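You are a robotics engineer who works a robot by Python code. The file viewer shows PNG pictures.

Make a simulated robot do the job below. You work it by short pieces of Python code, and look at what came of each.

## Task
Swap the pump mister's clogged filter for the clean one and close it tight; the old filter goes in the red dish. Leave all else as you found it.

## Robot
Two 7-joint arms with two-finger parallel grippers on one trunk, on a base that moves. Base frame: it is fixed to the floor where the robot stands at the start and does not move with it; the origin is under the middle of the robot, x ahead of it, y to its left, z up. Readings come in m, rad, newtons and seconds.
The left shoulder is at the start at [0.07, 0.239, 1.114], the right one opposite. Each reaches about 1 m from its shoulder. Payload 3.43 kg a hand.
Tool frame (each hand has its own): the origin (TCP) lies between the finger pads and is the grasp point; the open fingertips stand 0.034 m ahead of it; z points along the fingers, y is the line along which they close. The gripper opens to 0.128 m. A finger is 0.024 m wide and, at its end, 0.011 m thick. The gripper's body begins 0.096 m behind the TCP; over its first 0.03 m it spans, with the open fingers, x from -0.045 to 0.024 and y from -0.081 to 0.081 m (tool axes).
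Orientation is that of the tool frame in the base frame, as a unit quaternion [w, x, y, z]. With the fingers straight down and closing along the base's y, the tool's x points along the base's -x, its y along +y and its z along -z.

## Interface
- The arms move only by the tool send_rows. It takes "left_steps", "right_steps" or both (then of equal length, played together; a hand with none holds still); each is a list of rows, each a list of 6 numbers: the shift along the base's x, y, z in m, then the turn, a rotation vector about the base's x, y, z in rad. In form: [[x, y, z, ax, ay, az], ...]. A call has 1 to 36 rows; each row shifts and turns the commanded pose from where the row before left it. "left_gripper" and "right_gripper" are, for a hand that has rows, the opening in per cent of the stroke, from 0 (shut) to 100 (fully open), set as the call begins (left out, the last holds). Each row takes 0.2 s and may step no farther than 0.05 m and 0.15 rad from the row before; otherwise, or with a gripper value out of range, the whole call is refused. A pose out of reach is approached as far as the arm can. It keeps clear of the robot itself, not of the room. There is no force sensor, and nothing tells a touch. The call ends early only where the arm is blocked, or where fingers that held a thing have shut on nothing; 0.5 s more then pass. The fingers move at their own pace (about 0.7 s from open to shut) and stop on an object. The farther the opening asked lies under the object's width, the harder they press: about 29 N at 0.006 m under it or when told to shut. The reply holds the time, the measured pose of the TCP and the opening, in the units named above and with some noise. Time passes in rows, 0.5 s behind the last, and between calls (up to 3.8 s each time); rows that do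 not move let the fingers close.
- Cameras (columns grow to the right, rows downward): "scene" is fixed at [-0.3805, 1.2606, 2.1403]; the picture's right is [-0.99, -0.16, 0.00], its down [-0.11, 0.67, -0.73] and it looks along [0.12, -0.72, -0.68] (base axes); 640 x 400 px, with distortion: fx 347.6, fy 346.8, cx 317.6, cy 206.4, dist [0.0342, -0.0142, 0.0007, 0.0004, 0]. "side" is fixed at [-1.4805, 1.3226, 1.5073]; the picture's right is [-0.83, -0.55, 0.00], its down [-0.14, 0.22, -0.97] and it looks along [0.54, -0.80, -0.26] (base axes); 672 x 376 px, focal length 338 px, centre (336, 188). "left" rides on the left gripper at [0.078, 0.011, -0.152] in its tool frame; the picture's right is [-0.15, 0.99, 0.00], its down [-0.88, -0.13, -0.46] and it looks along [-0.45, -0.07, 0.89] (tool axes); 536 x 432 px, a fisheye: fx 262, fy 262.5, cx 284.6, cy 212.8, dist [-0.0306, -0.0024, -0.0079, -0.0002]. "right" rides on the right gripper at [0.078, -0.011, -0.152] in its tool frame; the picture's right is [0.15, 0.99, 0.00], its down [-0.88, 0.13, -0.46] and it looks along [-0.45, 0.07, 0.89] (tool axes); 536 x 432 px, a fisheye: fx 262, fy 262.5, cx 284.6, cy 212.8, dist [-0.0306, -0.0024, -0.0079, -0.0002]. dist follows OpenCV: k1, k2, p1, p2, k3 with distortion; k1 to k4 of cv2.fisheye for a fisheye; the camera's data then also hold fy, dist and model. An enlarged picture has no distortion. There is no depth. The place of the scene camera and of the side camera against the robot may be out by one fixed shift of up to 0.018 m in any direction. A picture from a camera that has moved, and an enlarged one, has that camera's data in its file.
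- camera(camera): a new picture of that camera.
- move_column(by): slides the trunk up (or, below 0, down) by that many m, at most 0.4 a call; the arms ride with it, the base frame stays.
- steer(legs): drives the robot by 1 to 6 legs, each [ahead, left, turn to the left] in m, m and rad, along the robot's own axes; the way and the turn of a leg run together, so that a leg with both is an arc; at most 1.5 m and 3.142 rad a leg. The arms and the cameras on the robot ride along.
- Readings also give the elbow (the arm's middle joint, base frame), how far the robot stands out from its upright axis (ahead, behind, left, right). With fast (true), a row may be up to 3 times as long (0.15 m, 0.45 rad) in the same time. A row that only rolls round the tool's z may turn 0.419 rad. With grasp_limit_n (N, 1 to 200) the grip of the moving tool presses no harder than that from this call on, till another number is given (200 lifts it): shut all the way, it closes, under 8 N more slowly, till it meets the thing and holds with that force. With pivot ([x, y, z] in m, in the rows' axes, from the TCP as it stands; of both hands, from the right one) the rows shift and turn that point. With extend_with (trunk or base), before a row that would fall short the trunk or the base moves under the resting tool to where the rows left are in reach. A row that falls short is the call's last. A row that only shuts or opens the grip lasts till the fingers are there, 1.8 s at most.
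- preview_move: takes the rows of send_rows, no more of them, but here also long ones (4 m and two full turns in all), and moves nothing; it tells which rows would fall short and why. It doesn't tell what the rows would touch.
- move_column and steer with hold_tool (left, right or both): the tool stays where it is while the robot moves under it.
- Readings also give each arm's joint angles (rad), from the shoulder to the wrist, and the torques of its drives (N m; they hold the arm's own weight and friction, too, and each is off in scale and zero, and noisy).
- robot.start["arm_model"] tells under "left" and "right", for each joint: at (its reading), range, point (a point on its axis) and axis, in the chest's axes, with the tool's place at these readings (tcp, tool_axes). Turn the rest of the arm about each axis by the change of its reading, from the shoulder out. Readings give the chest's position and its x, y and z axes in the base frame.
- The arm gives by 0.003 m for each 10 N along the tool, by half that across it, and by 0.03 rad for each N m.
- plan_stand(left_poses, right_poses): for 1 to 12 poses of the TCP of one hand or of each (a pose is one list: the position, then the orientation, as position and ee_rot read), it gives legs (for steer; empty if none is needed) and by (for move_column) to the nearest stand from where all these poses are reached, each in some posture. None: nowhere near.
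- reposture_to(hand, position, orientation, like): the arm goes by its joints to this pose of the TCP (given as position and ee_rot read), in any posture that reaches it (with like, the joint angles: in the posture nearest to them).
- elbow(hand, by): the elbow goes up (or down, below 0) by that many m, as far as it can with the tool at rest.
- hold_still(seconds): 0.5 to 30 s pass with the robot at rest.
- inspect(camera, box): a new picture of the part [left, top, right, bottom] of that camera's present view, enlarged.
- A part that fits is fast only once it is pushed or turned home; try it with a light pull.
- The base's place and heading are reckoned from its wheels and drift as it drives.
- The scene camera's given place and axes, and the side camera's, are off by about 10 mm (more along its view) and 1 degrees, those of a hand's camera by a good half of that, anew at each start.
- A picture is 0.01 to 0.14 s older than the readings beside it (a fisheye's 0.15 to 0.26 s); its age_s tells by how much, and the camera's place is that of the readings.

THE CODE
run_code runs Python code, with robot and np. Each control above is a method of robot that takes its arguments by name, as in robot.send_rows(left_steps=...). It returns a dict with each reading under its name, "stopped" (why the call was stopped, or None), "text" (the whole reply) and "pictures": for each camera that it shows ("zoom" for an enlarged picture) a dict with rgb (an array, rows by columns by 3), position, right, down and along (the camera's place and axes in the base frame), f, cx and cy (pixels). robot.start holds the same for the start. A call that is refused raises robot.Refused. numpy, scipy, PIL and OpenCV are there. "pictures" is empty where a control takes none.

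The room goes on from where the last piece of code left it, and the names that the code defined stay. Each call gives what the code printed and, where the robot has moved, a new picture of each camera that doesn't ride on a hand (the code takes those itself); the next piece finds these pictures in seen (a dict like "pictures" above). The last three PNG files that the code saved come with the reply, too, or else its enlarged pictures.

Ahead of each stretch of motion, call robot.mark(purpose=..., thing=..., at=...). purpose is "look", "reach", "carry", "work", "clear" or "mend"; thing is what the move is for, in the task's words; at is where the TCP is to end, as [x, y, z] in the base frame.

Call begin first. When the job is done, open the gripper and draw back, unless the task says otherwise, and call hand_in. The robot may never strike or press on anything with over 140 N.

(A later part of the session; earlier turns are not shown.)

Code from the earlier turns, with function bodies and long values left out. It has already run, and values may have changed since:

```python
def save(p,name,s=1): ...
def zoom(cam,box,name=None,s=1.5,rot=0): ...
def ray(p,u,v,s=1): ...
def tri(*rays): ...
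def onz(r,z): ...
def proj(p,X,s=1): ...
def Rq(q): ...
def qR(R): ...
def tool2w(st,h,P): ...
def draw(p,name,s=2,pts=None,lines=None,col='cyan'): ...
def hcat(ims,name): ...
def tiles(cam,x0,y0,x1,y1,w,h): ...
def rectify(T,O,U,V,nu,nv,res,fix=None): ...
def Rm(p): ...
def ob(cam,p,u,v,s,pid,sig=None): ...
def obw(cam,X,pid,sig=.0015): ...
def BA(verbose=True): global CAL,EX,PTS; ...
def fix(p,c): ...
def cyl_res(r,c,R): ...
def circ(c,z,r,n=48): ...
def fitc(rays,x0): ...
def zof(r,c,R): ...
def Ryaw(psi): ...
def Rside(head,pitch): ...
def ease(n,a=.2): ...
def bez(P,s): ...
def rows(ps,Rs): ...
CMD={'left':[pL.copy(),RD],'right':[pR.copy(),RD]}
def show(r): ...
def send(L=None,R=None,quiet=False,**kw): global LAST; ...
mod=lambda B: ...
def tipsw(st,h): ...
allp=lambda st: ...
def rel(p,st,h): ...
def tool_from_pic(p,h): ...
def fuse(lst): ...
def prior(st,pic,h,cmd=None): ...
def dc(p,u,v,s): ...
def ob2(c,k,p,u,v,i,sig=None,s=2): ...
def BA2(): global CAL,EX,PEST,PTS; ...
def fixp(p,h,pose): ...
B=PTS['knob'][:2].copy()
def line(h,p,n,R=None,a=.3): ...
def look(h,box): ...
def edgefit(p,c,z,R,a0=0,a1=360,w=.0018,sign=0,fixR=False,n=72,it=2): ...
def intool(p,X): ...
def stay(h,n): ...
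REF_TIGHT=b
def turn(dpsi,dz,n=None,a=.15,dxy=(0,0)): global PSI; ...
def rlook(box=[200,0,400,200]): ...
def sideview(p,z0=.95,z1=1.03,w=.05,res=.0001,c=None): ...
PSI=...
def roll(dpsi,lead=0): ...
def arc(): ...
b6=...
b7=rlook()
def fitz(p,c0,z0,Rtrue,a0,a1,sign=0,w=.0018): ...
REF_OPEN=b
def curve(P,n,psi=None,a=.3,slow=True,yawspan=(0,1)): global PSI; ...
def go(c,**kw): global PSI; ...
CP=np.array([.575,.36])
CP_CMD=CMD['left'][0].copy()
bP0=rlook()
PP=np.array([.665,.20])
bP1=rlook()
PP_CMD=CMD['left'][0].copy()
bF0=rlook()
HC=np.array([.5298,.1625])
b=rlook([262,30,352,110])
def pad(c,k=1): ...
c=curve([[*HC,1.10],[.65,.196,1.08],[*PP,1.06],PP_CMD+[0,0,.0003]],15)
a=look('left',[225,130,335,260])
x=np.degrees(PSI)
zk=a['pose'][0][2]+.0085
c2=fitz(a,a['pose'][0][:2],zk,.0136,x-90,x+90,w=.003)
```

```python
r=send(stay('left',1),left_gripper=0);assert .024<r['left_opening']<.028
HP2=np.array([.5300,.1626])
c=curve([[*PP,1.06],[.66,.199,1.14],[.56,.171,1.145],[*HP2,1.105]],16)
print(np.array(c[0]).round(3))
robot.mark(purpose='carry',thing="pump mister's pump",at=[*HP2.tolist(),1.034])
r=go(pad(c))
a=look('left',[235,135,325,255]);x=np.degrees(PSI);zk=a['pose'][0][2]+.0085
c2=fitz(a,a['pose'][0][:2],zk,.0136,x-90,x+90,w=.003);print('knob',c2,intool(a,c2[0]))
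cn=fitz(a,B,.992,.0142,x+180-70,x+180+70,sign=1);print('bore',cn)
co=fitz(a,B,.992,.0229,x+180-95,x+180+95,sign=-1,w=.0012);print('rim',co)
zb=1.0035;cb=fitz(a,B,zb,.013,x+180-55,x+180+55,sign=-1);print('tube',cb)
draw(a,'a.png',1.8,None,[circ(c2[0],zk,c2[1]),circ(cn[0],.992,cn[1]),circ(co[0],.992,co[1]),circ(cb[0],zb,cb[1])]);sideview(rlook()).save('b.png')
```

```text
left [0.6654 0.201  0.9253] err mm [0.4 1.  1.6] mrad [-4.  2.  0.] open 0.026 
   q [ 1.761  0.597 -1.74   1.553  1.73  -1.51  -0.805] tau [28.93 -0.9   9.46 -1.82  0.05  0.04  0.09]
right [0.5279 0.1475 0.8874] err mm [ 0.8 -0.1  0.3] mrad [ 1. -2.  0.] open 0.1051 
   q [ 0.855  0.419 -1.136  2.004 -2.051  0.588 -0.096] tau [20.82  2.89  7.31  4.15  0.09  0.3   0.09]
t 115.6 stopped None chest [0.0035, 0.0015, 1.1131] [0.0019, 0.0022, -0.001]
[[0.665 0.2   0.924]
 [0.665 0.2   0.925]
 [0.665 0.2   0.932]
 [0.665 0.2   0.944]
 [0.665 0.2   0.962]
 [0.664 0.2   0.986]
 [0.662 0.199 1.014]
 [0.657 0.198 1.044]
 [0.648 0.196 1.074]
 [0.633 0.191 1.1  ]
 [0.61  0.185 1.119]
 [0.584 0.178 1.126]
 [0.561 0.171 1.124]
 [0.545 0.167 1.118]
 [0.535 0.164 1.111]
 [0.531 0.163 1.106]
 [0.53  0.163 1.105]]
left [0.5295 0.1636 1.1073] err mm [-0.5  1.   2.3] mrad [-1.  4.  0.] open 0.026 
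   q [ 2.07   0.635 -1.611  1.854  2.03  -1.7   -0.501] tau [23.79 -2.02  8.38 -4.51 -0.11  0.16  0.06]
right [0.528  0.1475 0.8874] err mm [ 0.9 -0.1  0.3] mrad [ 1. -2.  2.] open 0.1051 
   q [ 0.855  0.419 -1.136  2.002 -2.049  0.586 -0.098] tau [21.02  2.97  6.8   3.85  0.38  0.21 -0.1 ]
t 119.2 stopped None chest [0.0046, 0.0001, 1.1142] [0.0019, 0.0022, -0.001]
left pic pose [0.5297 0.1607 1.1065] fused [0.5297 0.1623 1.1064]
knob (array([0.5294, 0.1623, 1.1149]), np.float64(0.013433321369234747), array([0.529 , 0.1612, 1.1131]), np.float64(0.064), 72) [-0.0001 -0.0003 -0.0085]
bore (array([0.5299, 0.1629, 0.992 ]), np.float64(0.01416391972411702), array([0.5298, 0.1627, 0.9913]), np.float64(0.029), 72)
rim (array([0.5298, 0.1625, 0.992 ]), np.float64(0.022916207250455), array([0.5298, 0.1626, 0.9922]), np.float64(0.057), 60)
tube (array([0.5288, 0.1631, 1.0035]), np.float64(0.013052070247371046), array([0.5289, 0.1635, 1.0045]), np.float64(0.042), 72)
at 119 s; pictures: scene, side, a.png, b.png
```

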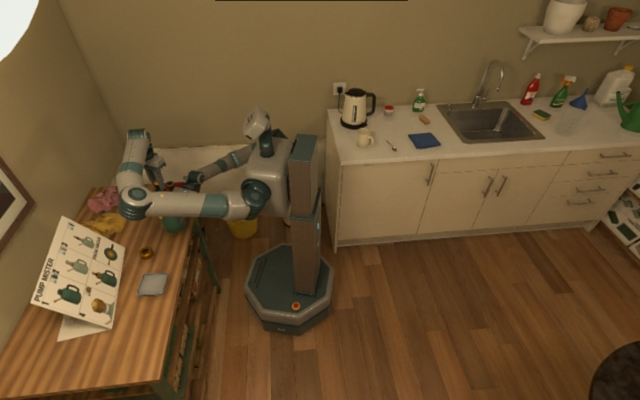

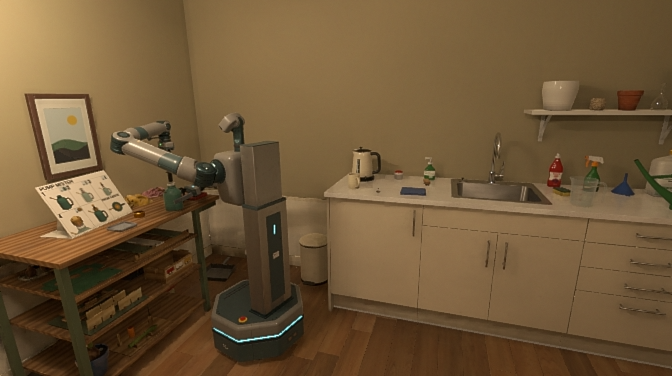

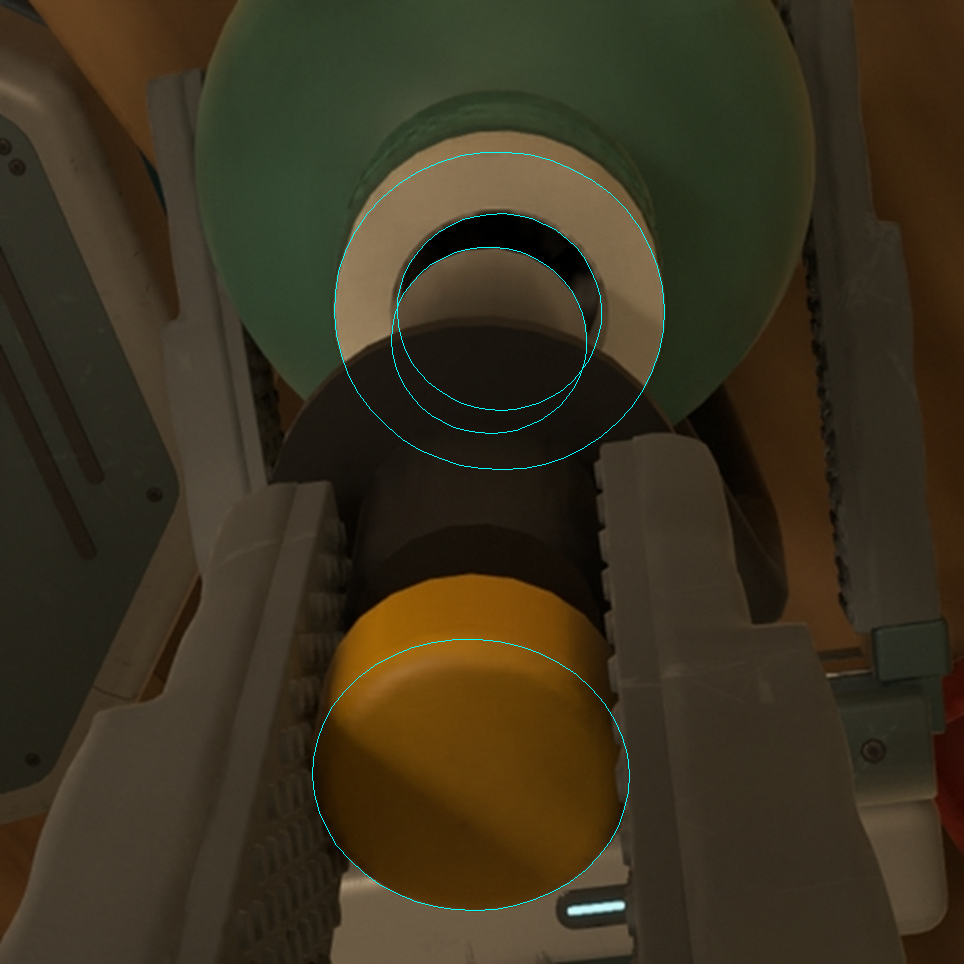

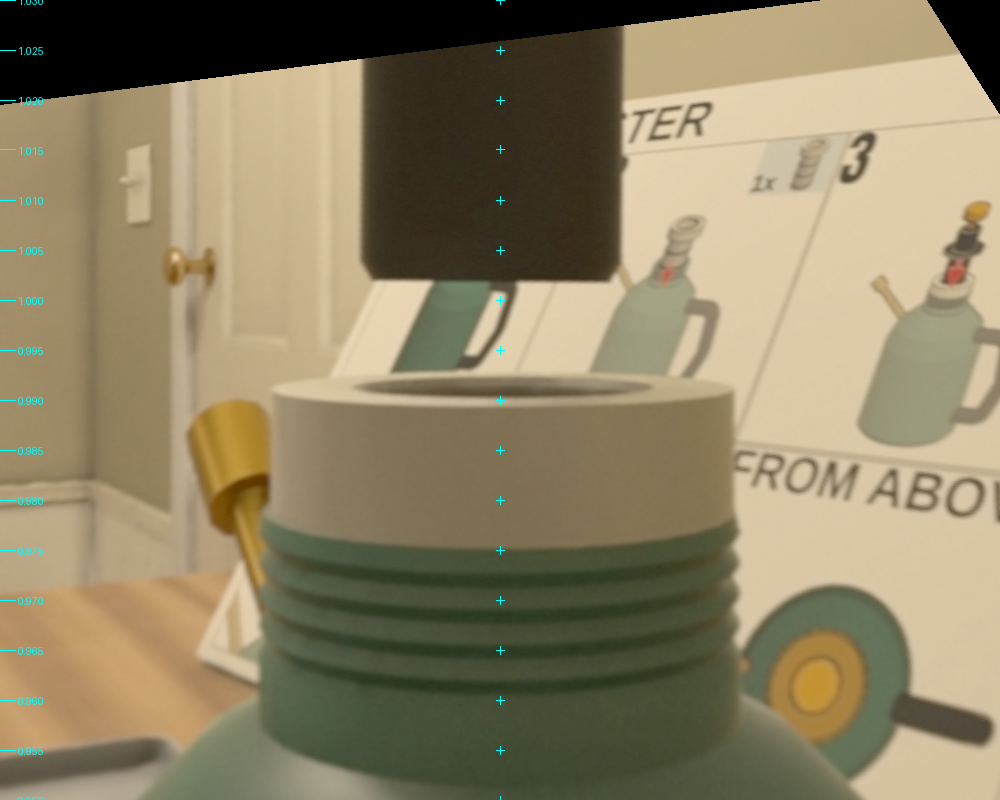

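```python
p0=CMD['left'][0].copy();s=ease(12,.4)
ps=[p0+np.array([.0009,-.0003,0])*min(1,t*14)+np.array([-.0003,.0002,-.0742])*t for t in s]
r=go(pad((ps,[CMD['left'][1]]*len(ps),PSI)))
b=rlook();hcat([sideview(x,w=.04) for x in(bP0,b)],'b.png')
```

```text
left [0.5311 0.1628 1.0381] err mm [0.5 0.3 7.3] mrad [-5. -4.  0.] open 0.026 
   q [ 1.979  0.66  -1.662  1.95   1.922 -1.597 -0.463] tau [18.51 -1.95  5.02 -2.97 -0.21  0.12 -0.01]
right [0.5279 0.1475 0.8874] err mm [ 0.8 -0.1  0.3] mrad [ 1. -2.  0.] open 0.1051 
   q [ 0.857  0.419 -1.138  2.    -2.046  0.585 -0.099] tau [20.98  2.5   6.57  4.68  0.61  0.07 -0.11]
t 121.8 stopped None chest [0.0045, -0.0004, 1.1145] [0.0019, 0.0022, -0.001]
at 122 s; pictures: scene, side, b.png
```

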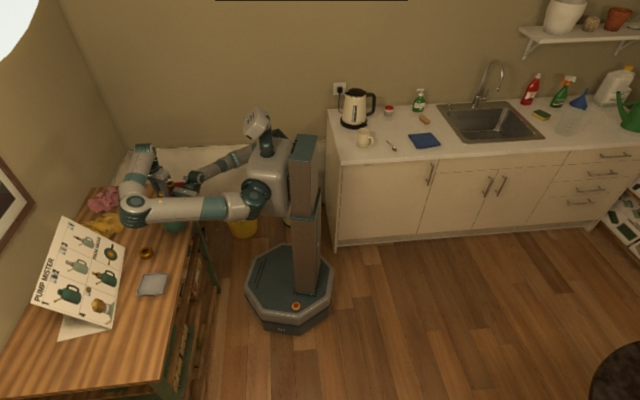

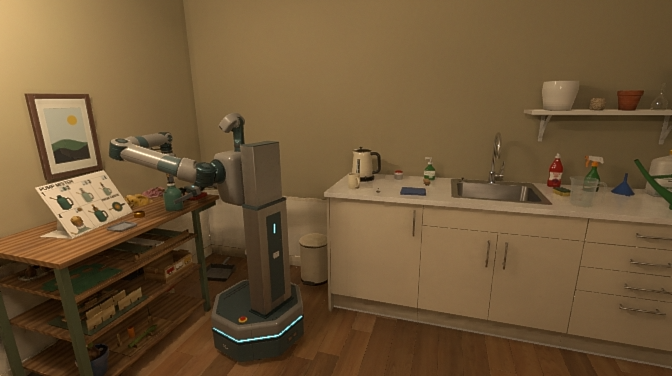

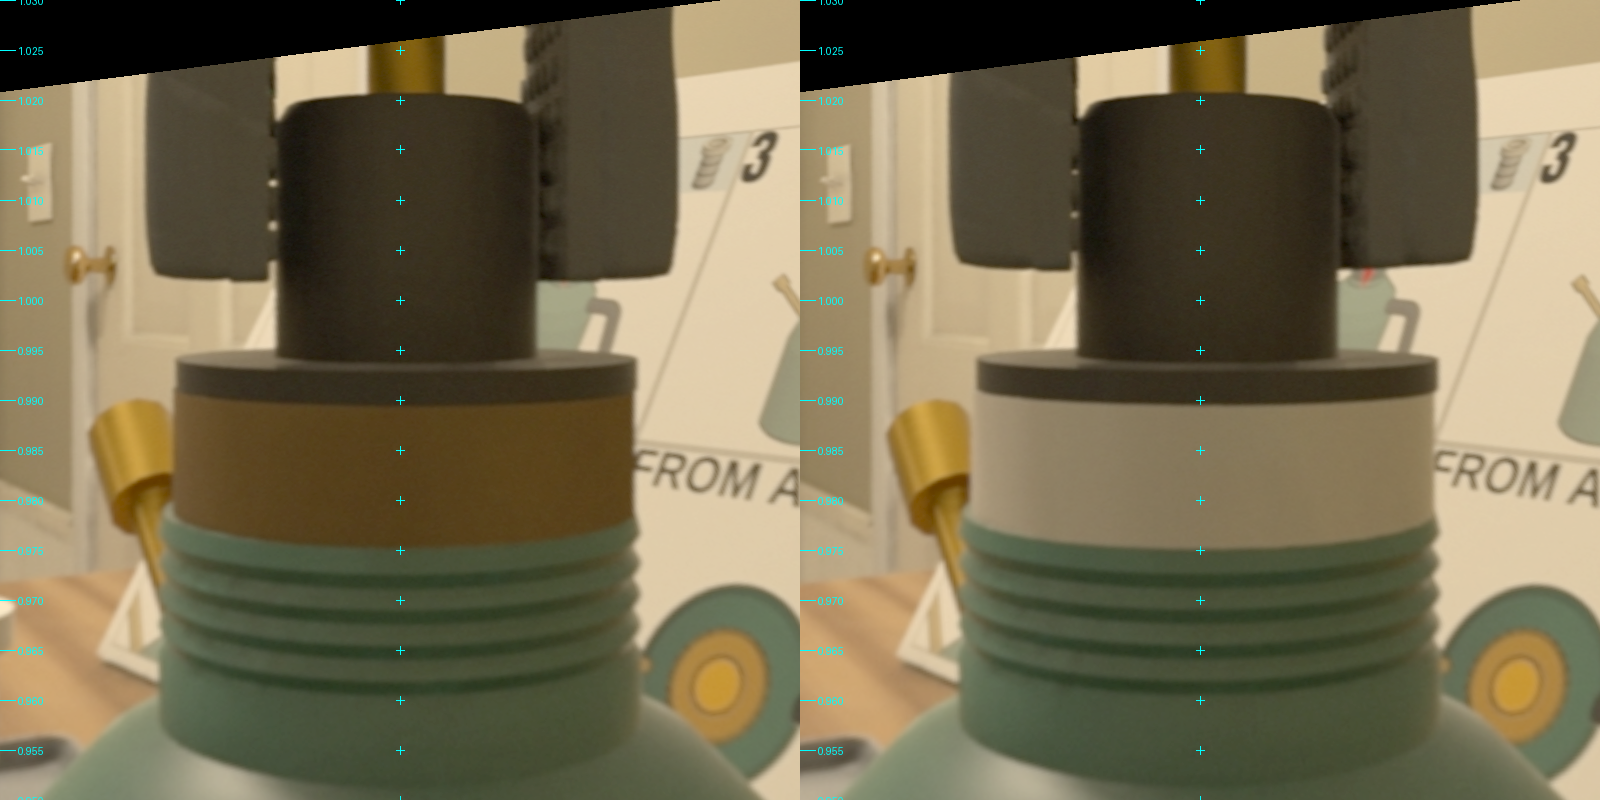

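```python
robot.mark(purpose='clear',thing="pump mister's pump",at=(CMD['left'][0]+[0,0,.0045]).tolist())
r=send(line('left',CMD['left'][0]+[0,0,.0045],2),quiet=True)
r=send(stay('left',1),left_gripper=58)
a=look('left',[225,150,335,260]);x=np.degrees(PSI)
cK=fitz(a,B,1.045,.0136,x-90,x+90);print('knob',cK)
c3=fitz(a,B,.992,.0229,*arc());print('flange',c3)
c=curve([[.535,.19,1.10],[.572,.35,1.13],[*CP,1.0],CP_CMD+[0,-.001,0]],16)
print(np.array(c[0]).round(3))
robot.mark(purpose='reach',thing="pump mister's collar",at=CP_CMD.tolist())
r=go(pad(c))
a=look('left',[225,165,335,275]);zc=a['pose'][0][2]-.0085;c1=fitz(a,a['pose'][0][:2],zc,.02685,*arc());print(c1,intool(a,c1[0]),intool(a,c1[2]))
draw(a,'a.png',1.5,None,[circ(c1[0],zc,c1[1])]);bS=rlook();hcat([sideview(x,w=.04) for x in(REF_OPEN,bS)],'b.png')
```

```text
left [0.5316 0.1627 1.0379] err mm [1.  0.2 2.6] mrad [-1.  2.  3.] open 0.0748 
   q [ 1.977  0.656 -1.66   1.946  1.927 -1.602 -0.463] tau [25.02 -1.7   9.03 -4.12 -0.03  0.05  0.04]
right [0.528  0.1474 0.8874] err mm [ 0.9 -0.2  0.3] mrad [ 1. -2.  0.] open 0.1051 
   q [ 0.857  0.419 -1.136  2.004 -2.049  0.586 -0.096] tau [20.48  2.6   7.14  4.04  0.08 -0.08  0.  ]
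t 123.2 stopped None chest [0.0038, 0.0003, 1.1126] [0.0019, 0.0022, -0.001]
left pic pose [0.5315 0.161  1.0361] fused [0.5313 0.162  1.0365]
knob (array([0.5304, 0.1617, 1.045 ]), np.float64(0.013639560525393406), array([0.5305, 0.162 , 1.0454]), np.float64(0.057), 67)
flange (array([0.5306, 0.1621, 0.992 ]), np.float64(0.02321018762535874), array([0.531 , 0.1632, 0.9947]), np.float64(0.086), 71)
[[0.531 0.162 1.035]
 [0.531 0.163 1.037]
 [0.531 0.167 1.044]
 [0.533 0.177 1.056]
 [0.537 0.196 1.069]
 [0.544 0.224 1.08 ]
 [0.551 0.259 1.083]
 [0.56  0.294 1.071]
 [0.566 0.323 1.045]
 [0.571 0.342 1.01 ]
 [0.573 0.352 0.973]
 [0.574 0.357 0.938]
 [0.575 0.358 0.907]
 [0.575 0.359 0.884]
 [0.575 0.359 0.868]
 [0.575 0.359 0.86 ]
 [0.575 0.359 0.858]]
left [0.5751 0.3595 0.86  ] err mm [0.1 0.5 2.2] mrad [-3.  0.  3.] open 0.0748 
   q [ 1.712  1.009 -1.808  1.859  1.611 -1.436 -0.904] tau [21.91 -1.38  9.8  -1.59 -0.06  0.18  0.11]
right [0.5281 0.1475 0.8874] err mm [ 1.  -0.1  0.3] mrad [ 1. -2.  0.] open 0.1051 
   q [ 0.857  0.421 -1.136  2.004 -2.047  0.588 -0.096] tau [21.47  2.57  6.46  4.2   0.6   0.46  0.04]
t 127.0 stopped None chest [0.0031, 0.0017, 1.113] [0.0019, 0.0022, -0.001]
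left pic pose [0.5755 0.3591 0.8596] fused [0.5752 0.3592 0.8593]
(array([0.5747, 0.3615, 0.8508]), np.float64(0.026712913431237138), array([0.5745, 0.3611, 0.8499]), np.float64(0.032), 71) [ 0.0022 -0.0009  0.0085] [ 0.0018 -0.001   0.0093]
at 127 s; pictures: scene, side, a.png, b.png
```

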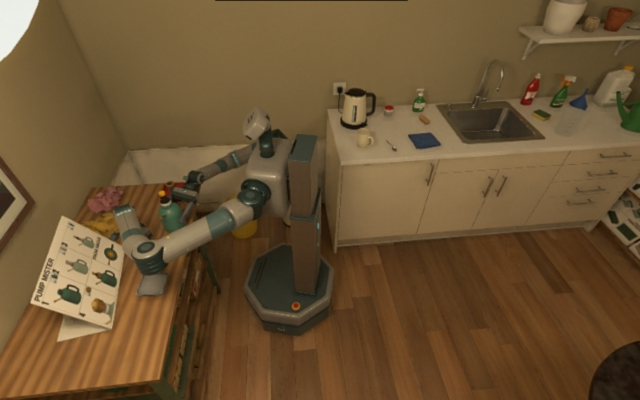

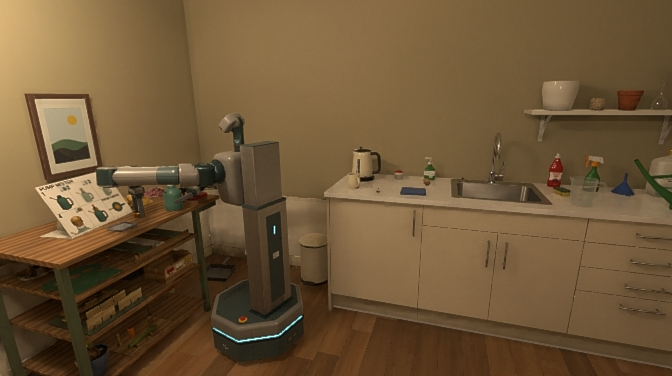

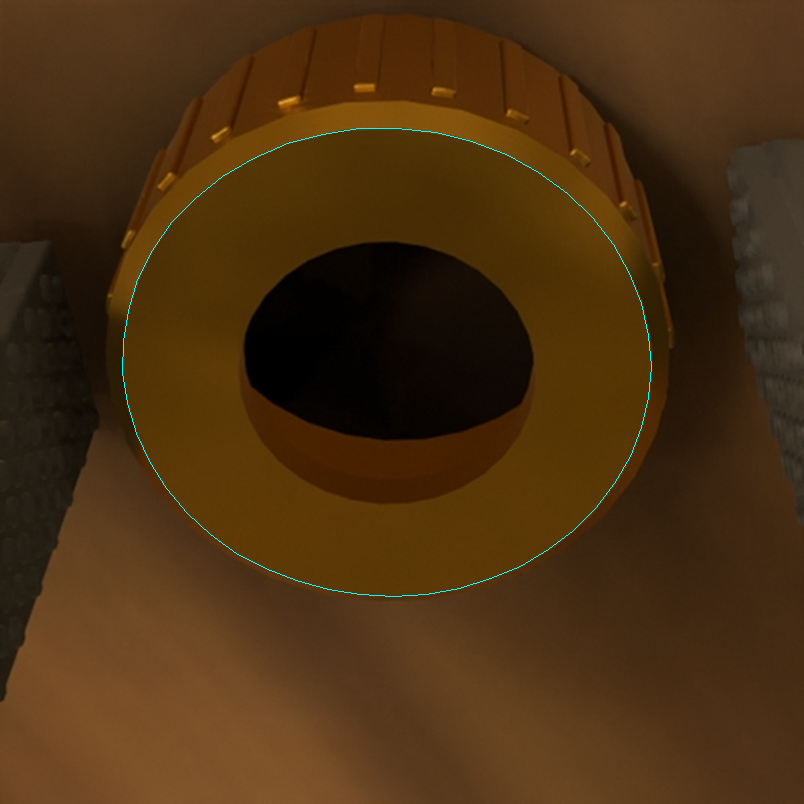

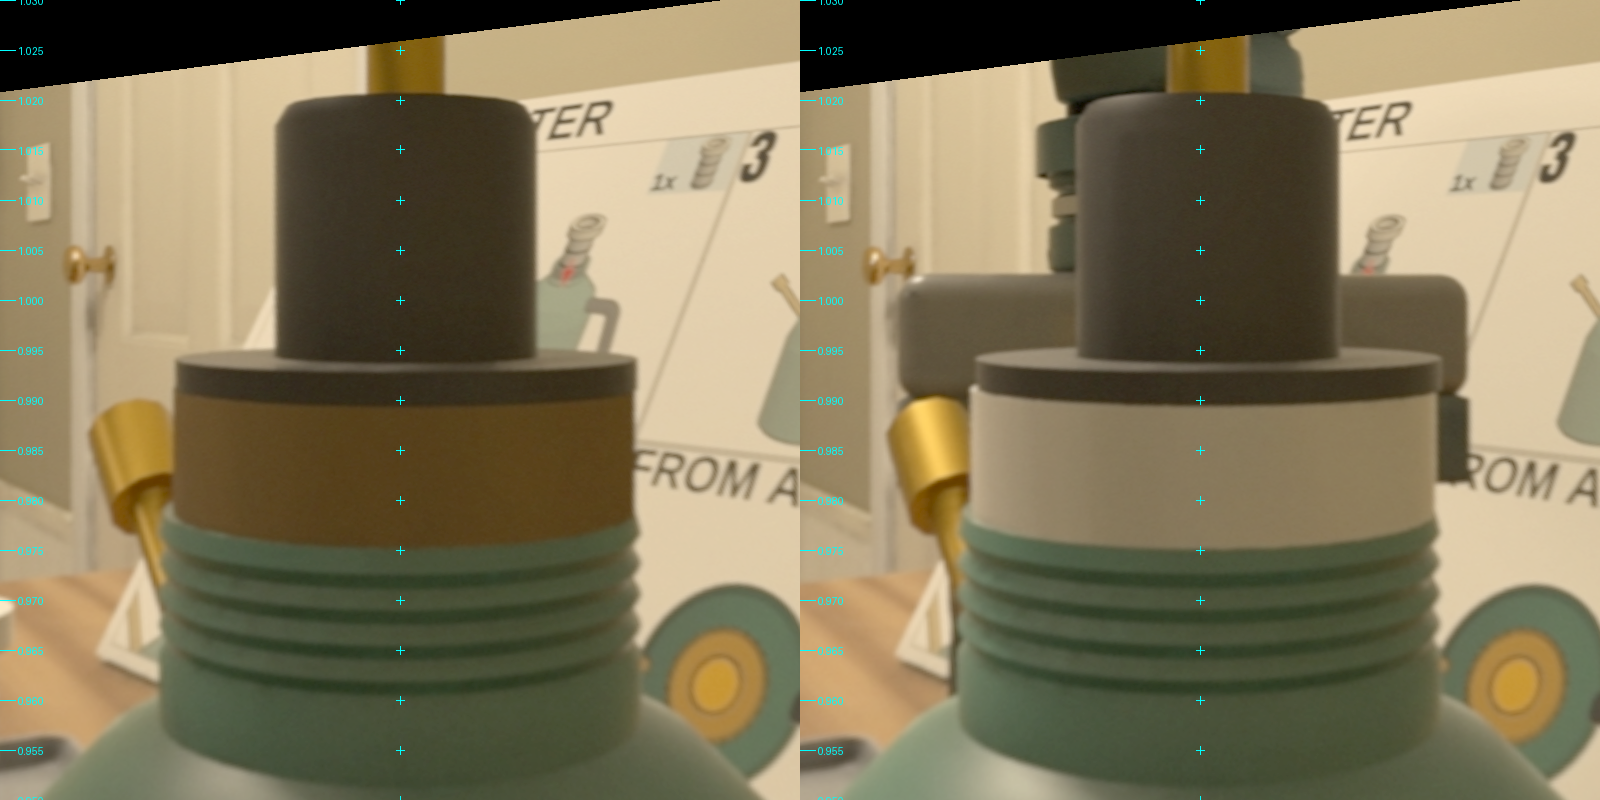

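```python
r=send(line('left',CMD['left'][0]+[-.0004,.0016,-.0004],1),quiet=True)
r=send(stay('left',1),left_gripper=0);assert .055<r['left_opening']<.06
a=look('left',[225,165,335,275]);zc=a['pose'][0][2]-.009;c1=fitz(a,a['pose'][0][:2],zc,.02685,*arc());CT=intool(a,c1[2]);print(CT)
HK=np.array([.5308,.1618])
c=curve([[*CP,1.05],[.57,.34,1.16],[.532,.17,1.15],[*HK,1.15],[*HK,1.069]],21,psi=0.,yawspan=(.25,.95))
print(np.array(c[0]).round(3),np.abs(rows(c[0],c[1])).max(0))
for p in c[0]:
    dd=np.linalg.norm(p[:2]-HK); assert not(.005<dd<.06 and p[2]<1.096),p
robot.mark(purpose='carry',thing="pump mister's collar",at=[*HK.tolist(),1.017])
r=go(pad(c))
a=look('left',[225,140,335,265]);X=a['pose'][0]+a['pose'][1].apply(CT);c1=fitz(a,X[:2],X[2],.02685,*arc());print('collar',c1)
draw(a,'a.png',2,None,[circ(c1[0],X[2],c1[1]),circ([.5305,.162],1.045,.0136),circ([.5305,.162],.992,.023)])
```

```text
left [0.574  0.3608 0.8581] err mm [-0.6  0.2  0.7] mrad [-5.  3.  0.] open 0.0572 
   q [ 1.712  1.012 -1.806  1.855  1.613 -1.436 -0.911] tau [21.89 -1.16  9.24 -1.4  -0.13 -0.02  0.09]
right [0.5281 0.1476 0.8874] err mm [1.  0.  0.3] mrad [ 1. -2.  0.] open 0.1051 
   q [ 0.857  0.419 -1.136  2.004 -2.049  0.588 -0.094] tau [20.63  2.45  6.41  4.11  0.63  0.   -0.16]
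t 128.4 stopped None chest [0.0031, 0.0017, 1.113] [0.0019, 0.0022, -0.001]
left pic pose [0.5743 0.3607 0.8583] fused [0.5743 0.3607 0.858 ]
[ 0.0004 -0.0002  0.0084]
[[0.575 0.361 0.857]
 [0.575 0.361 0.859]
 [0.575 0.361 0.864]
 [0.575 0.36  0.874]
 [0.575 0.36  0.889]
 [0.574 0.36  0.909]
 [0.574 0.358 0.934]
 [0.574 0.355 0.964]
 [0.572 0.35  0.996]
 [0.57  0.341 1.029]
 [0.567 0.326 1.061]
 [0.563 0.306 1.09 ]
 [0.557 0.28  1.113]
 [0.55  0.25  1.129]
 [0.543 0.22  1.136]
 [0.537 0.191 1.133]
 [0.533 0.17  1.119]
 [0.531 0.164 1.1  ]
 [0.531 0.162 1.085]
 [0.531 0.162 1.076]
 [0.531 0.162 1.07 ]
 [0.531 0.162 1.069]] [0.0068 0.0309 0.0329 0.     0.     0.1484]
left [0.5309 0.162  1.0705] err mm [0.1 0.2 1.5] mrad [2. 4. 0.] open 0.0572 
   q [ 2.176  0.623 -1.85   1.902  2.058 -1.508  1.192] tau [24.51 -3.02  8.74 -4.85  0.04  0.17  0.04]
right [0.5281 0.1478 0.8874] err mm [1.  0.2 0.3] mrad [ 1. -2.  2.] open 0.1051 
   q [ 0.855  0.419 -1.138  2.002 -2.047  0.586 -0.098] tau [21.03  3.01  6.6   4.13  0.55  0.18 -0.14]
t 132.9 stopped None chest [0.0044, 0.0008, 1.1135] [0.0019, 0.0022, -0.001]
left pic pose [0.5332 0.161  1.0704] fused [0.5317 0.1616 1.07  ]
collar (array([0.5315, 0.1614, 1.0617]), np.float64(0.02690724982599323), array([0.5313, 0.1614, 1.062 ]), np.float64(0.046), 70)
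at 133 s; pictures: scene, side, a.png
```

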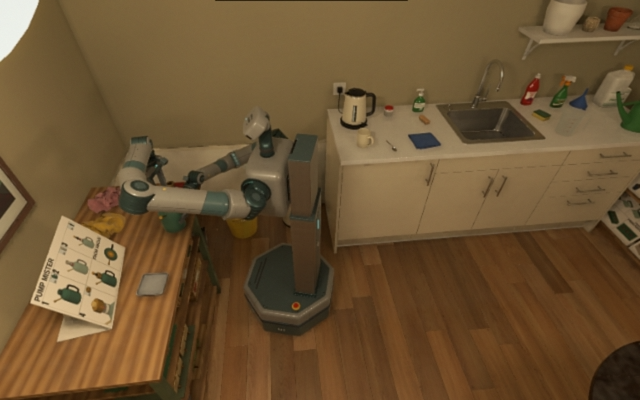

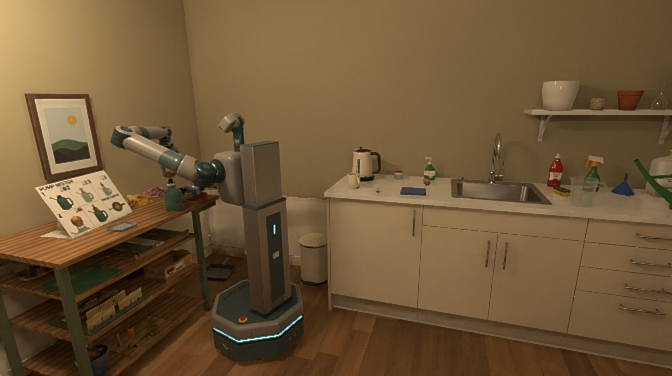

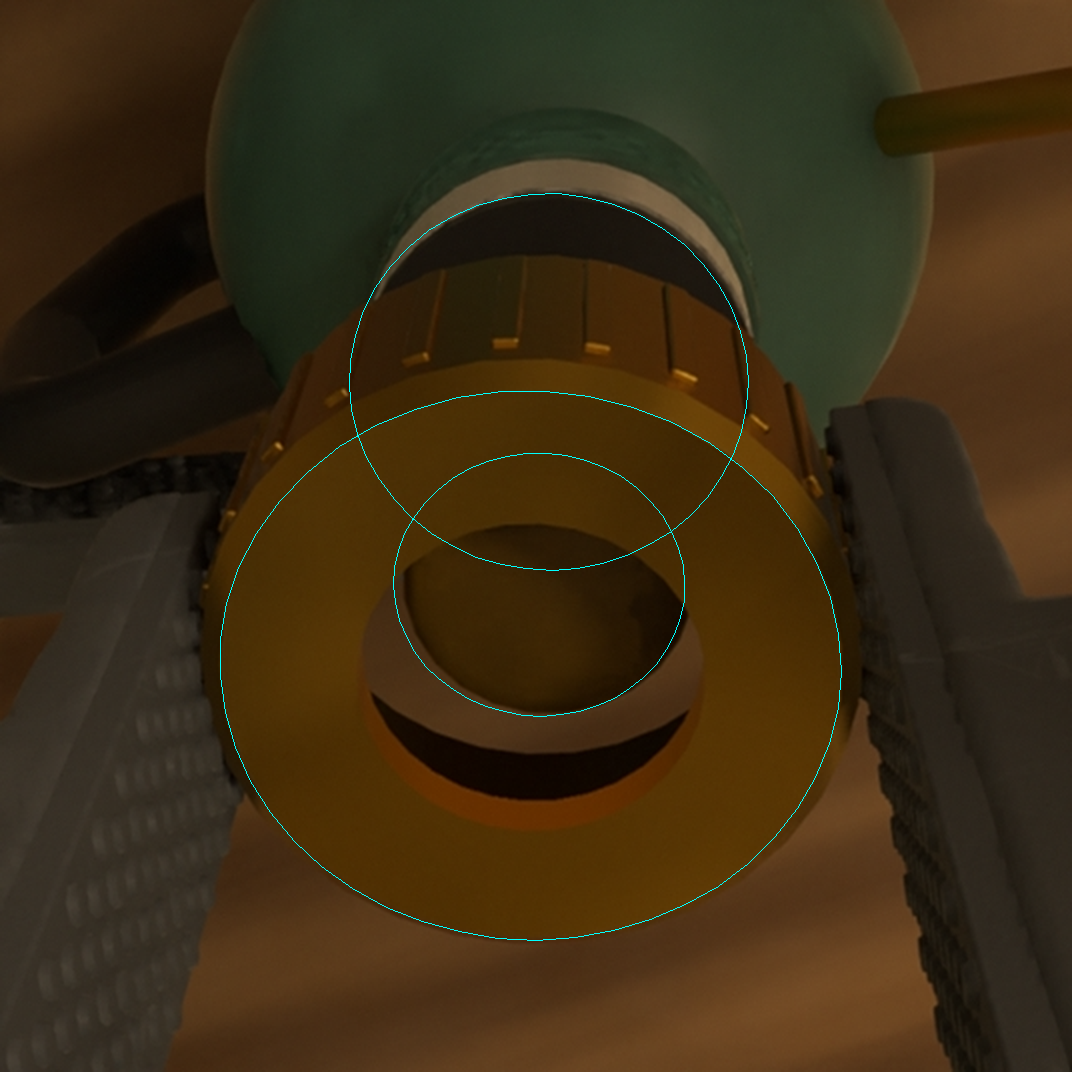

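```python
for zk in(1.044,1.045):
    print('knob',edgefit(a,[.5302,.1628],zk,.0136,-80,65,sign=1,fixR=True,w=.0012))
print('flange',edgefit(a,[.5302,.1628],.992,.023,125,245,sign=1,fixR=True,w=.0012))
print('filter',edgefit(a,[.5302,.1628],.980,.023,130,240,sign=-1,fixR=True,w=.0012))
b=rlook([230,0,390,60]);sideview(b,.98,1.06,.045).save('b.png')
```

```text
knob (array([0.5308, 0.1627]), np.float64(0.0136), np.float64(4.5851779476155895e-05), 72)
knob (array([0.5302, 0.1628]), np.float64(0.0136), np.float64(4.7392359221273654e-05), 72)
flange (array([0.5304, 0.163 ]), np.float64(0.023), np.float64(4.767025042585506e-05), 72)
filter (array([0.5299, 0.1633]), np.float64(0.023), np.float64(2.633226847515921e-05), 72)
at 133 s; pictures: b.png
```

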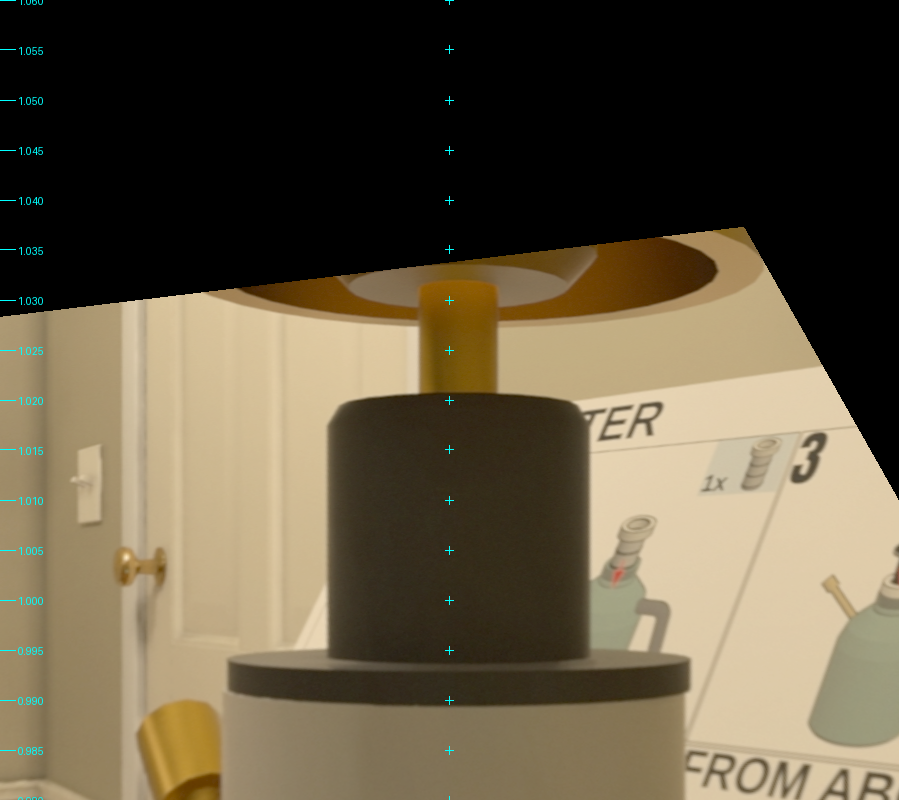

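```python
p0=CMD['left'][0].copy();s=ease(12,.45)
ps=[p0+np.array([-.0013,.0014,0])*min(1,t*22)+np.array([-.0003,0,-.054])*t for t in s]
r=go(pad((ps,[CMD['left'][1]]*len(ps),PSI)))
bC0=rlook();hcat([sideview(x,w=.035) for x in(b7,bC0)],'b.png')
a=look('left',[225,165,335,275]);X=a['pose'][0]+a['pose'][1].apply(CT);c1=fitz(a,X[:2],X[2],.02685,*arc());print('collar',c1,intool(a,c1[2]));draw(a,'a.png',1.5);
```

```text
left [0.5304 0.1631 1.0184] err mm [ 1.2 -0.1  3.4] mrad [ 0.  2. -2.] open 0.0572 
   q [ 2.1    0.639 -1.88   1.969  1.967 -1.435  1.236] tau [22.41 -2.59  7.59 -4.31 -0.08  0.08  0.06]
right [0.5281 0.1476 0.8874] err mm [1.  0.  0.3] mrad [ 1. -2.  0.] open 0.1051 
   q [ 0.855  0.419 -1.136  2.002 -2.049  0.586 -0.098] tau [21.41  2.86  6.41  4.52  0.43  0.23  0.03]
t 135.6 stopped None chest [0.004, 0.0006, 1.1136] [0.0019, 0.0022, -0.001]
left pic pose [0.5301 0.1637 1.0176] fused [0.53   0.1633 1.0172]
collar (array([0.5295, 0.1631, 1.0088]), np.float64(0.026857807128133123), array([0.5295, 0.1631, 1.0089]), np.float64(0.035), 70) [ 0.0005 -0.0002  0.0083]
at 136 s; pictures: scene, side, b.png, a.png
```

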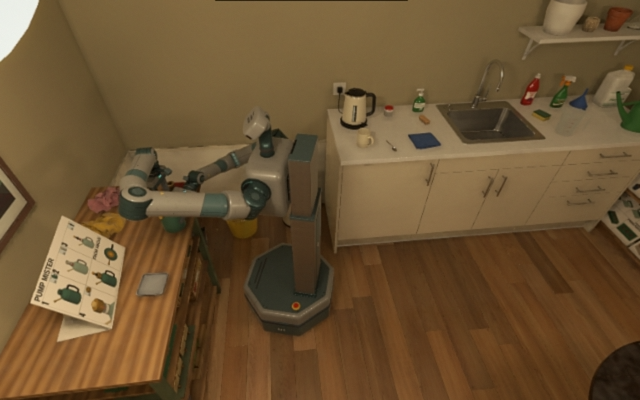

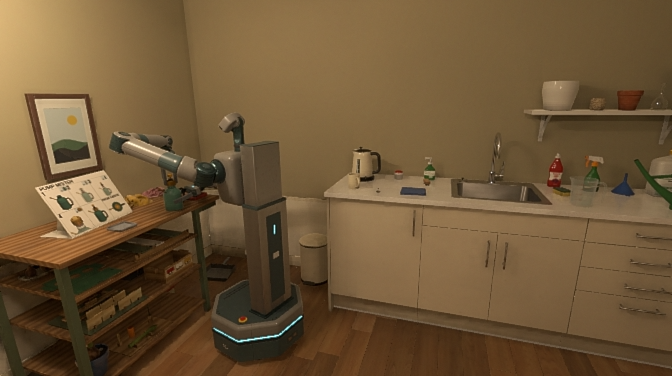

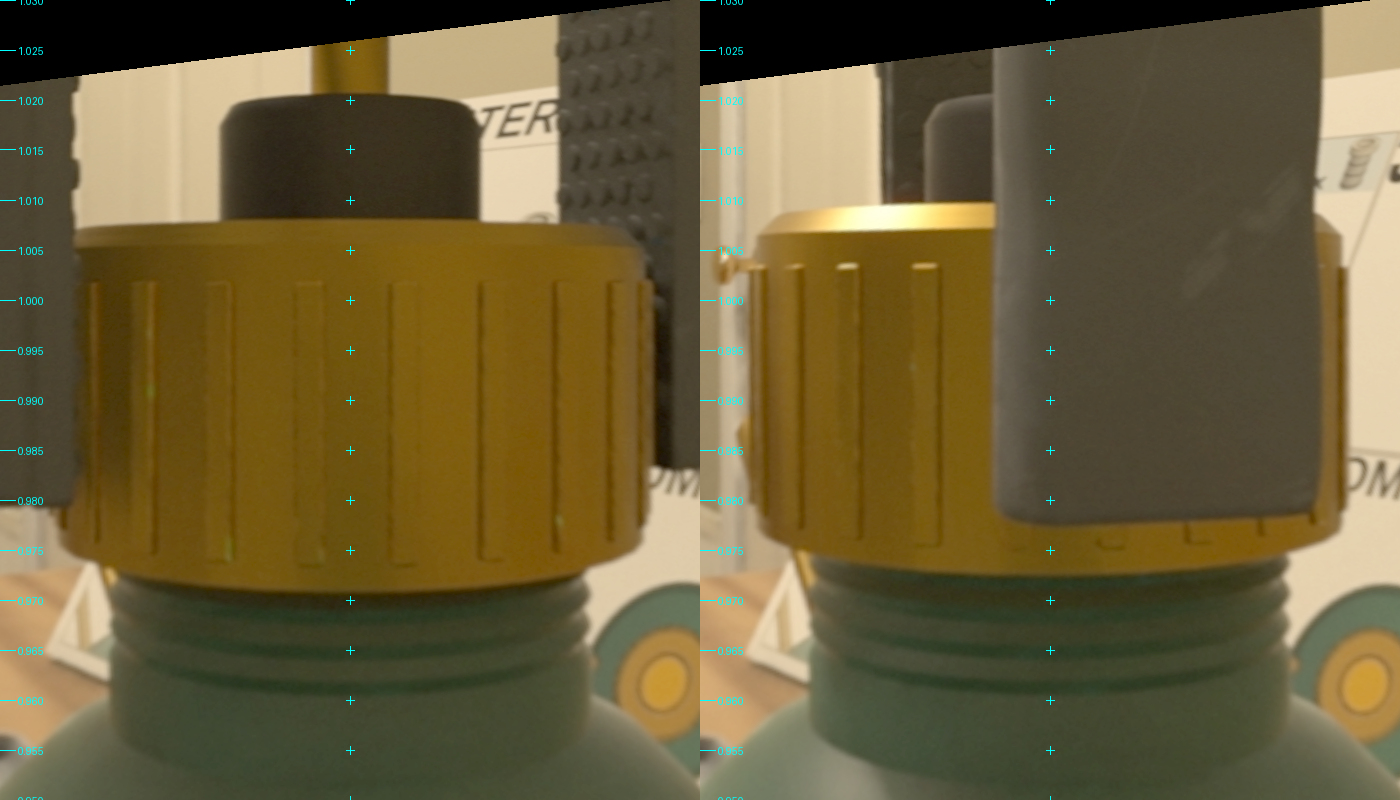

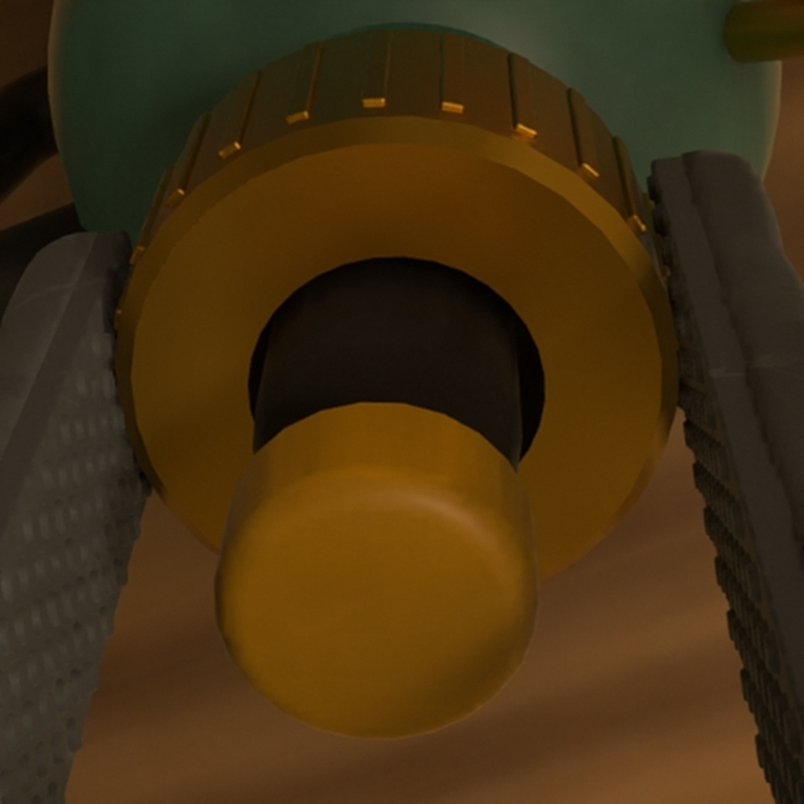

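```python
robot.mark(purpose='work',thing="pump mister's collar",at=(CMD['left'][0]+[0,0,-.0027]).tolist())
pth=turn(-4.25,-.0027,dxy=(.0014,-.0012));pv=robot.preview_move(left_steps=rows(*pth));print(pv['text'],len(pth[0]));assert 'every row' in pv['text']
r=send(pth)
bC1=rlook();hcat([sideview(x,w=.033) for x in(bC0,bC1,b6)],'b.png')
a=look('left',[225,165,335,275]);X=a['pose'][0]+a['pose'][1].apply(CT);c1=fitz(a,X[:2],X[2],.02685,*arc());print('collar',c1,intool(a,c1[2]));draw(a,'a.png',1.5);
```

```text
every row is in reach 35
left [0.5279 0.1629 1.0155] err mm [-2.7  0.9  3.2] mrad [-1. -2. -2.] open 0.0568 
   q [ 1.78   0.665 -1.449  1.976  1.817 -1.731 -2.911] tau [22.36 -0.68  7.43 -2.24 -0.13 -0.06  0.04]
right [0.5278 0.1476 0.8874] err mm [0.7 0.  0.3] mrad [ 1. -2.  0.] open 0.1051 
   q [ 0.855  0.417 -1.136  2.004 -2.053  0.59  -0.093] tau [20.87  3.04  7.5   3.93  0.09  0.5   0.12]
t 142.9 stopped None chest [0.0043, 0.0007, 1.1124] [0.0019, 0.0022, -0.001]
left pic pose [0.5292 0.1631 1.0159] fused [0.5291 0.1627 1.0148]
collar (array([0.5295, 0.1624, 1.0064]), np.float64(0.026893635162647672), array([0.5295, 0.1623, 1.0067]), np.float64(0.037), 71) [ 0.0006 -0.0001  0.0081]
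at 143 s; pictures: scene, side, b.png, a.png
```

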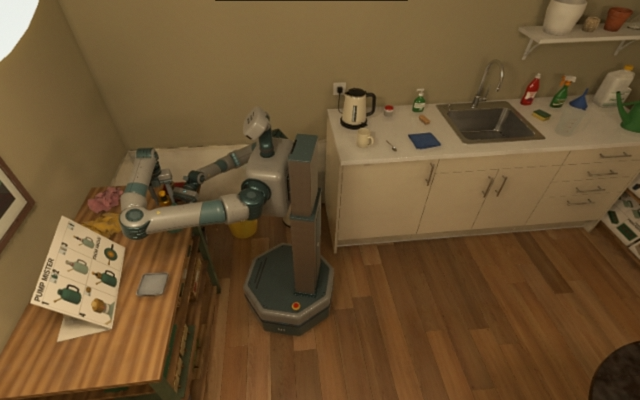

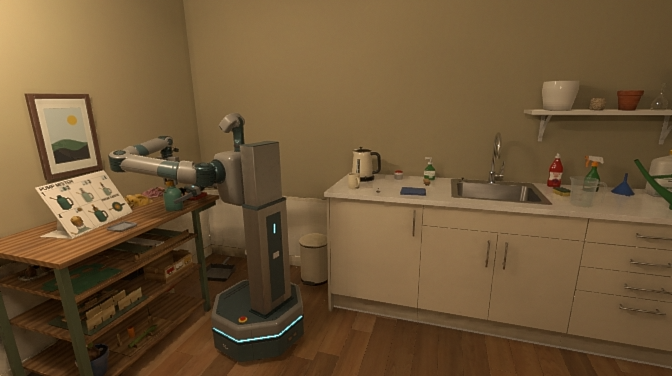

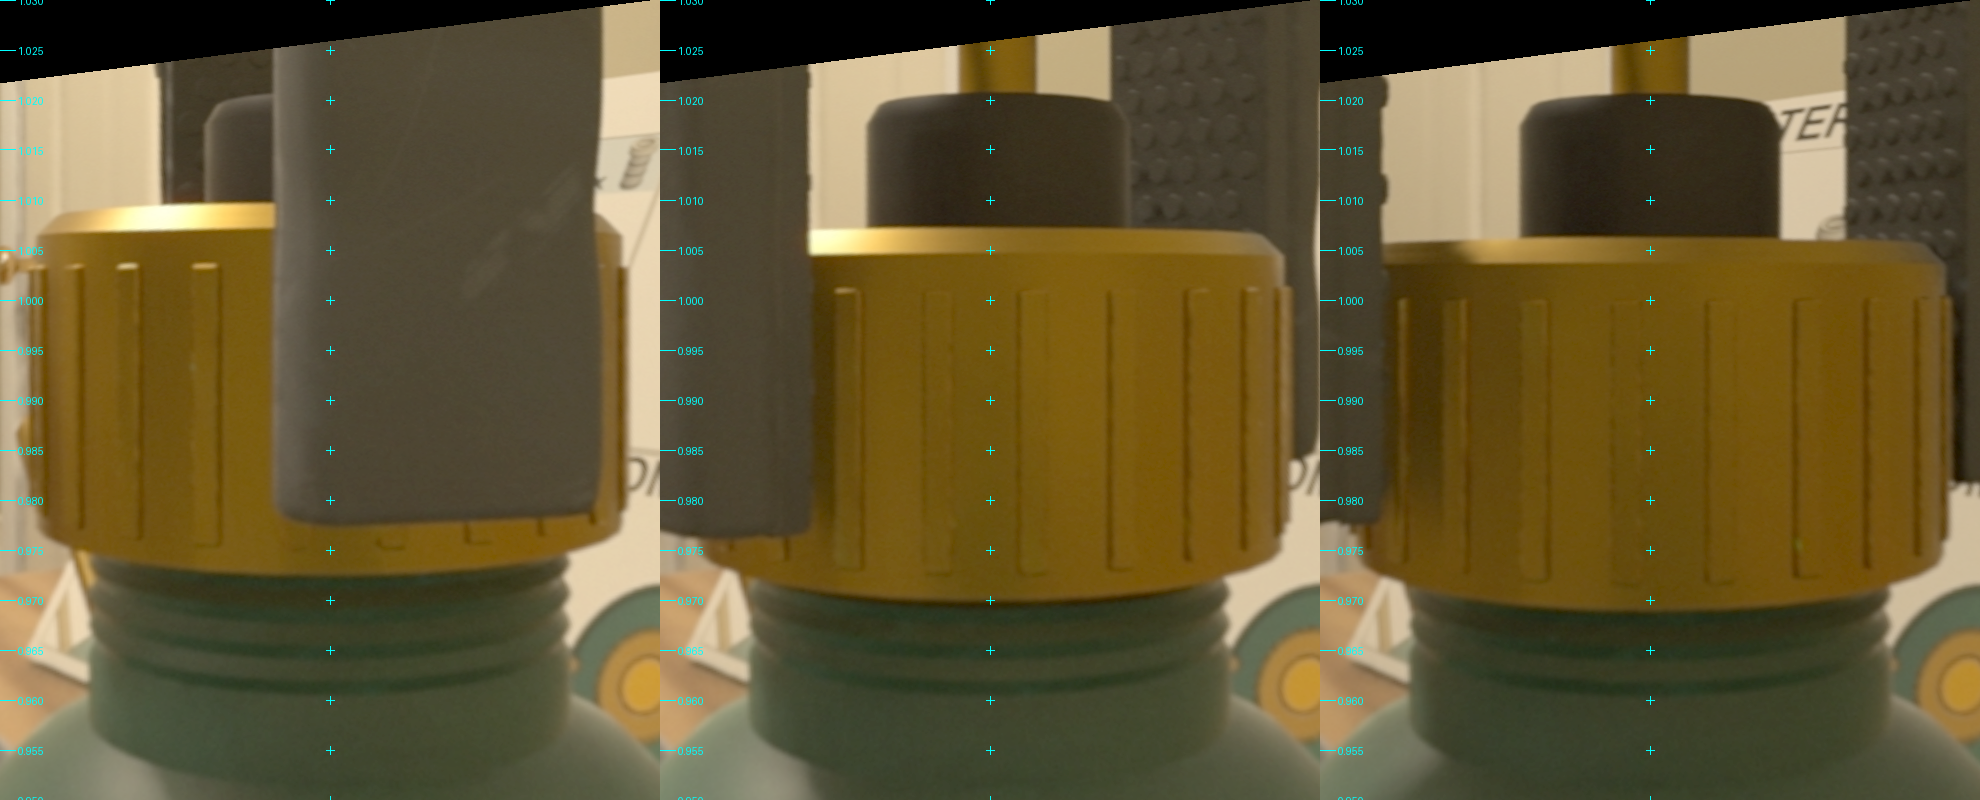

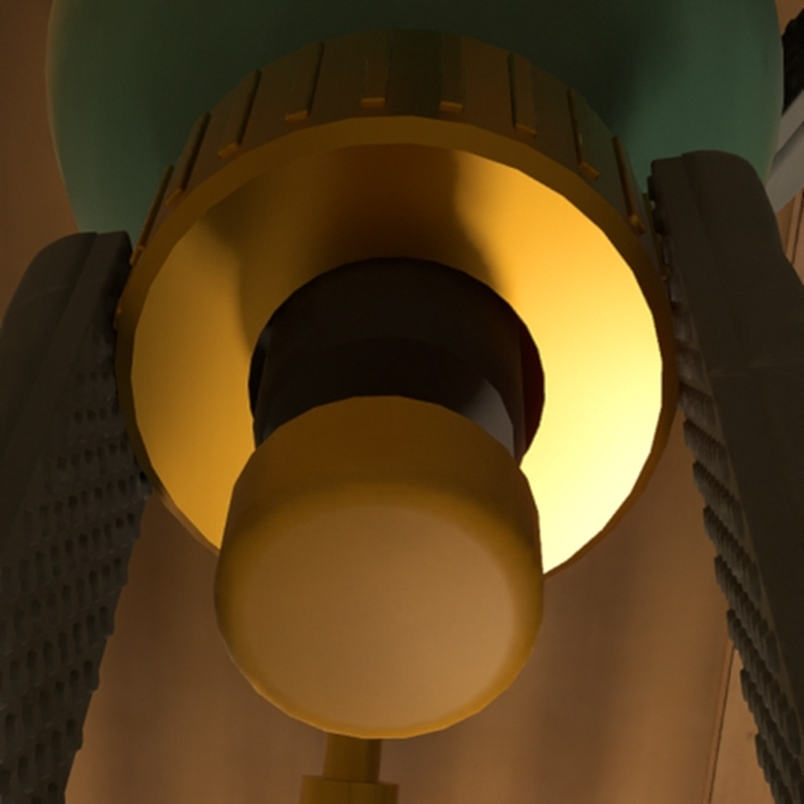

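```python
views=[]
for k in range(2):
    robot.mark(purpose='reach',thing="pump mister's collar",at=CMD['left'][0].tolist())
    r=send(stay('left',1),left_gripper=58,quiet=True)
    r=send(roll(4.9),quiet=True);assert not r['stopped']
    r=send(stay('left',1),left_gripper=0);assert .055<r['left_opening']<.06
    robot.mark(purpose='work',thing="pump mister's collar",at=(CMD['left'][0]+[0,0,-.0023]).tolist())
    r=send(turn(-4.9,-.0023,n=36,a=.08));assert not r['stopped']
    views.append(rlook())
hcat([sideview(x,w=.033) for x in views+[REF_TIGHT]],'b.png')
a=look('left',[225,165,335,275]);draw(a,'a.png',1.5);
```

```text
left [0.5309 0.1638 1.0132] err mm [0.3 1.8 0.9] mrad [4. 1. 4.] open 0.058 
   q [ 2.161  0.618 -1.97   1.972  1.998 -1.372  1.866] tau [23.87 -1.61  7.81 -4.55 -0.05 -0.09  0.07]
right [0.5279 0.1476 0.8874] err mm [0.8 0.  0.3] mrad [-1. -1.  2.] open 0.1051 
   q [ 0.859  0.419 -1.136  2.004 -2.047  0.59  -0.096] tau [21.74  3.42  6.87  3.63  0.25  0.53  0.12]
t 148.8 stopped None chest [0.0043, 0.0005, 1.112] [0.0019, 0.0022, -0.001]
left [0.5304 0.1637 1.0114] err mm [-0.2  1.7  1.4] mrad [-1.  3.  6.] open 0.058 
   q [ 1.77   0.667 -1.449  1.976  1.815 -1.73  -2.906] tau [23.61 -0.24  8.1  -2.22 -0.03 -0.22  0.02]
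right [0.5277 0.148  0.8874] err mm [0.6 0.4 0.3] mrad [ 1. -2.  0.] open 0.1051 
   q [ 0.857  0.417 -1.136  2.004 -2.053  0.59  -0.093] tau [21.31  3.91  7.13  3.18  0.39  0.31 -0.11]
t 156.4 stopped None chest [0.0042, 0.0005, 1.1124] [0.0019, 0.0022, -0.001]
left [0.53   0.1638 1.0105] err mm [-0.6  1.8  0.5] mrad [0. 0. 1.] open 0.057 
   q [ 2.152  0.623 -1.965  1.977  1.99  -1.368  1.868] tau [23.99 -1.89  8.48 -4.45 -0.01 -0.06  0.02]
right [0.5279 0.1477 0.8874] err mm [0.8 0.1 0.3] mrad [ 1. -2.  0.] open 0.105 
   q [ 0.859  0.419 -1.136  2.004 -2.047  0.59  -0.094] tau [21.09  3.5   6.98  3.7   0.2   0.31  0.03]
t 161.4 stopped None chest [0.0043, 0.0006, 1.1118] [0.0019, 0.0022, -0.001]
left [0.5291 0.1633 1.0077] err mm [-1.5  1.3  0. ] mrad [-3. -1. -3.] open 0.057 
   q [ 1.773  0.668 -1.461  1.983  1.808 -1.717 -2.913] tau [23.36 -0.82  8.35 -2.19  0.02 -0.15  0.08]
right [0.5277 0.1479 0.8874] err mm [0.6 0.3 0.3] mrad [-1. -2. -2.] open 0.105 
   q [ 0.857  0.417 -1.134  2.004 -2.053  0.59  -0.093] tau [21.54  3.87  7.4   3.45  0.13  0.49  0.02]
t 169.1 stopped None chest [0.0041, 0.0005, 1.1123] [0.0019, 0.0022, -0.001]
left pic pose [0.5287 0.1636 1.0075] fused [0.5294 0.163  1.0076]
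at 169 s; pictures: scene, side, b.png, a.png
```

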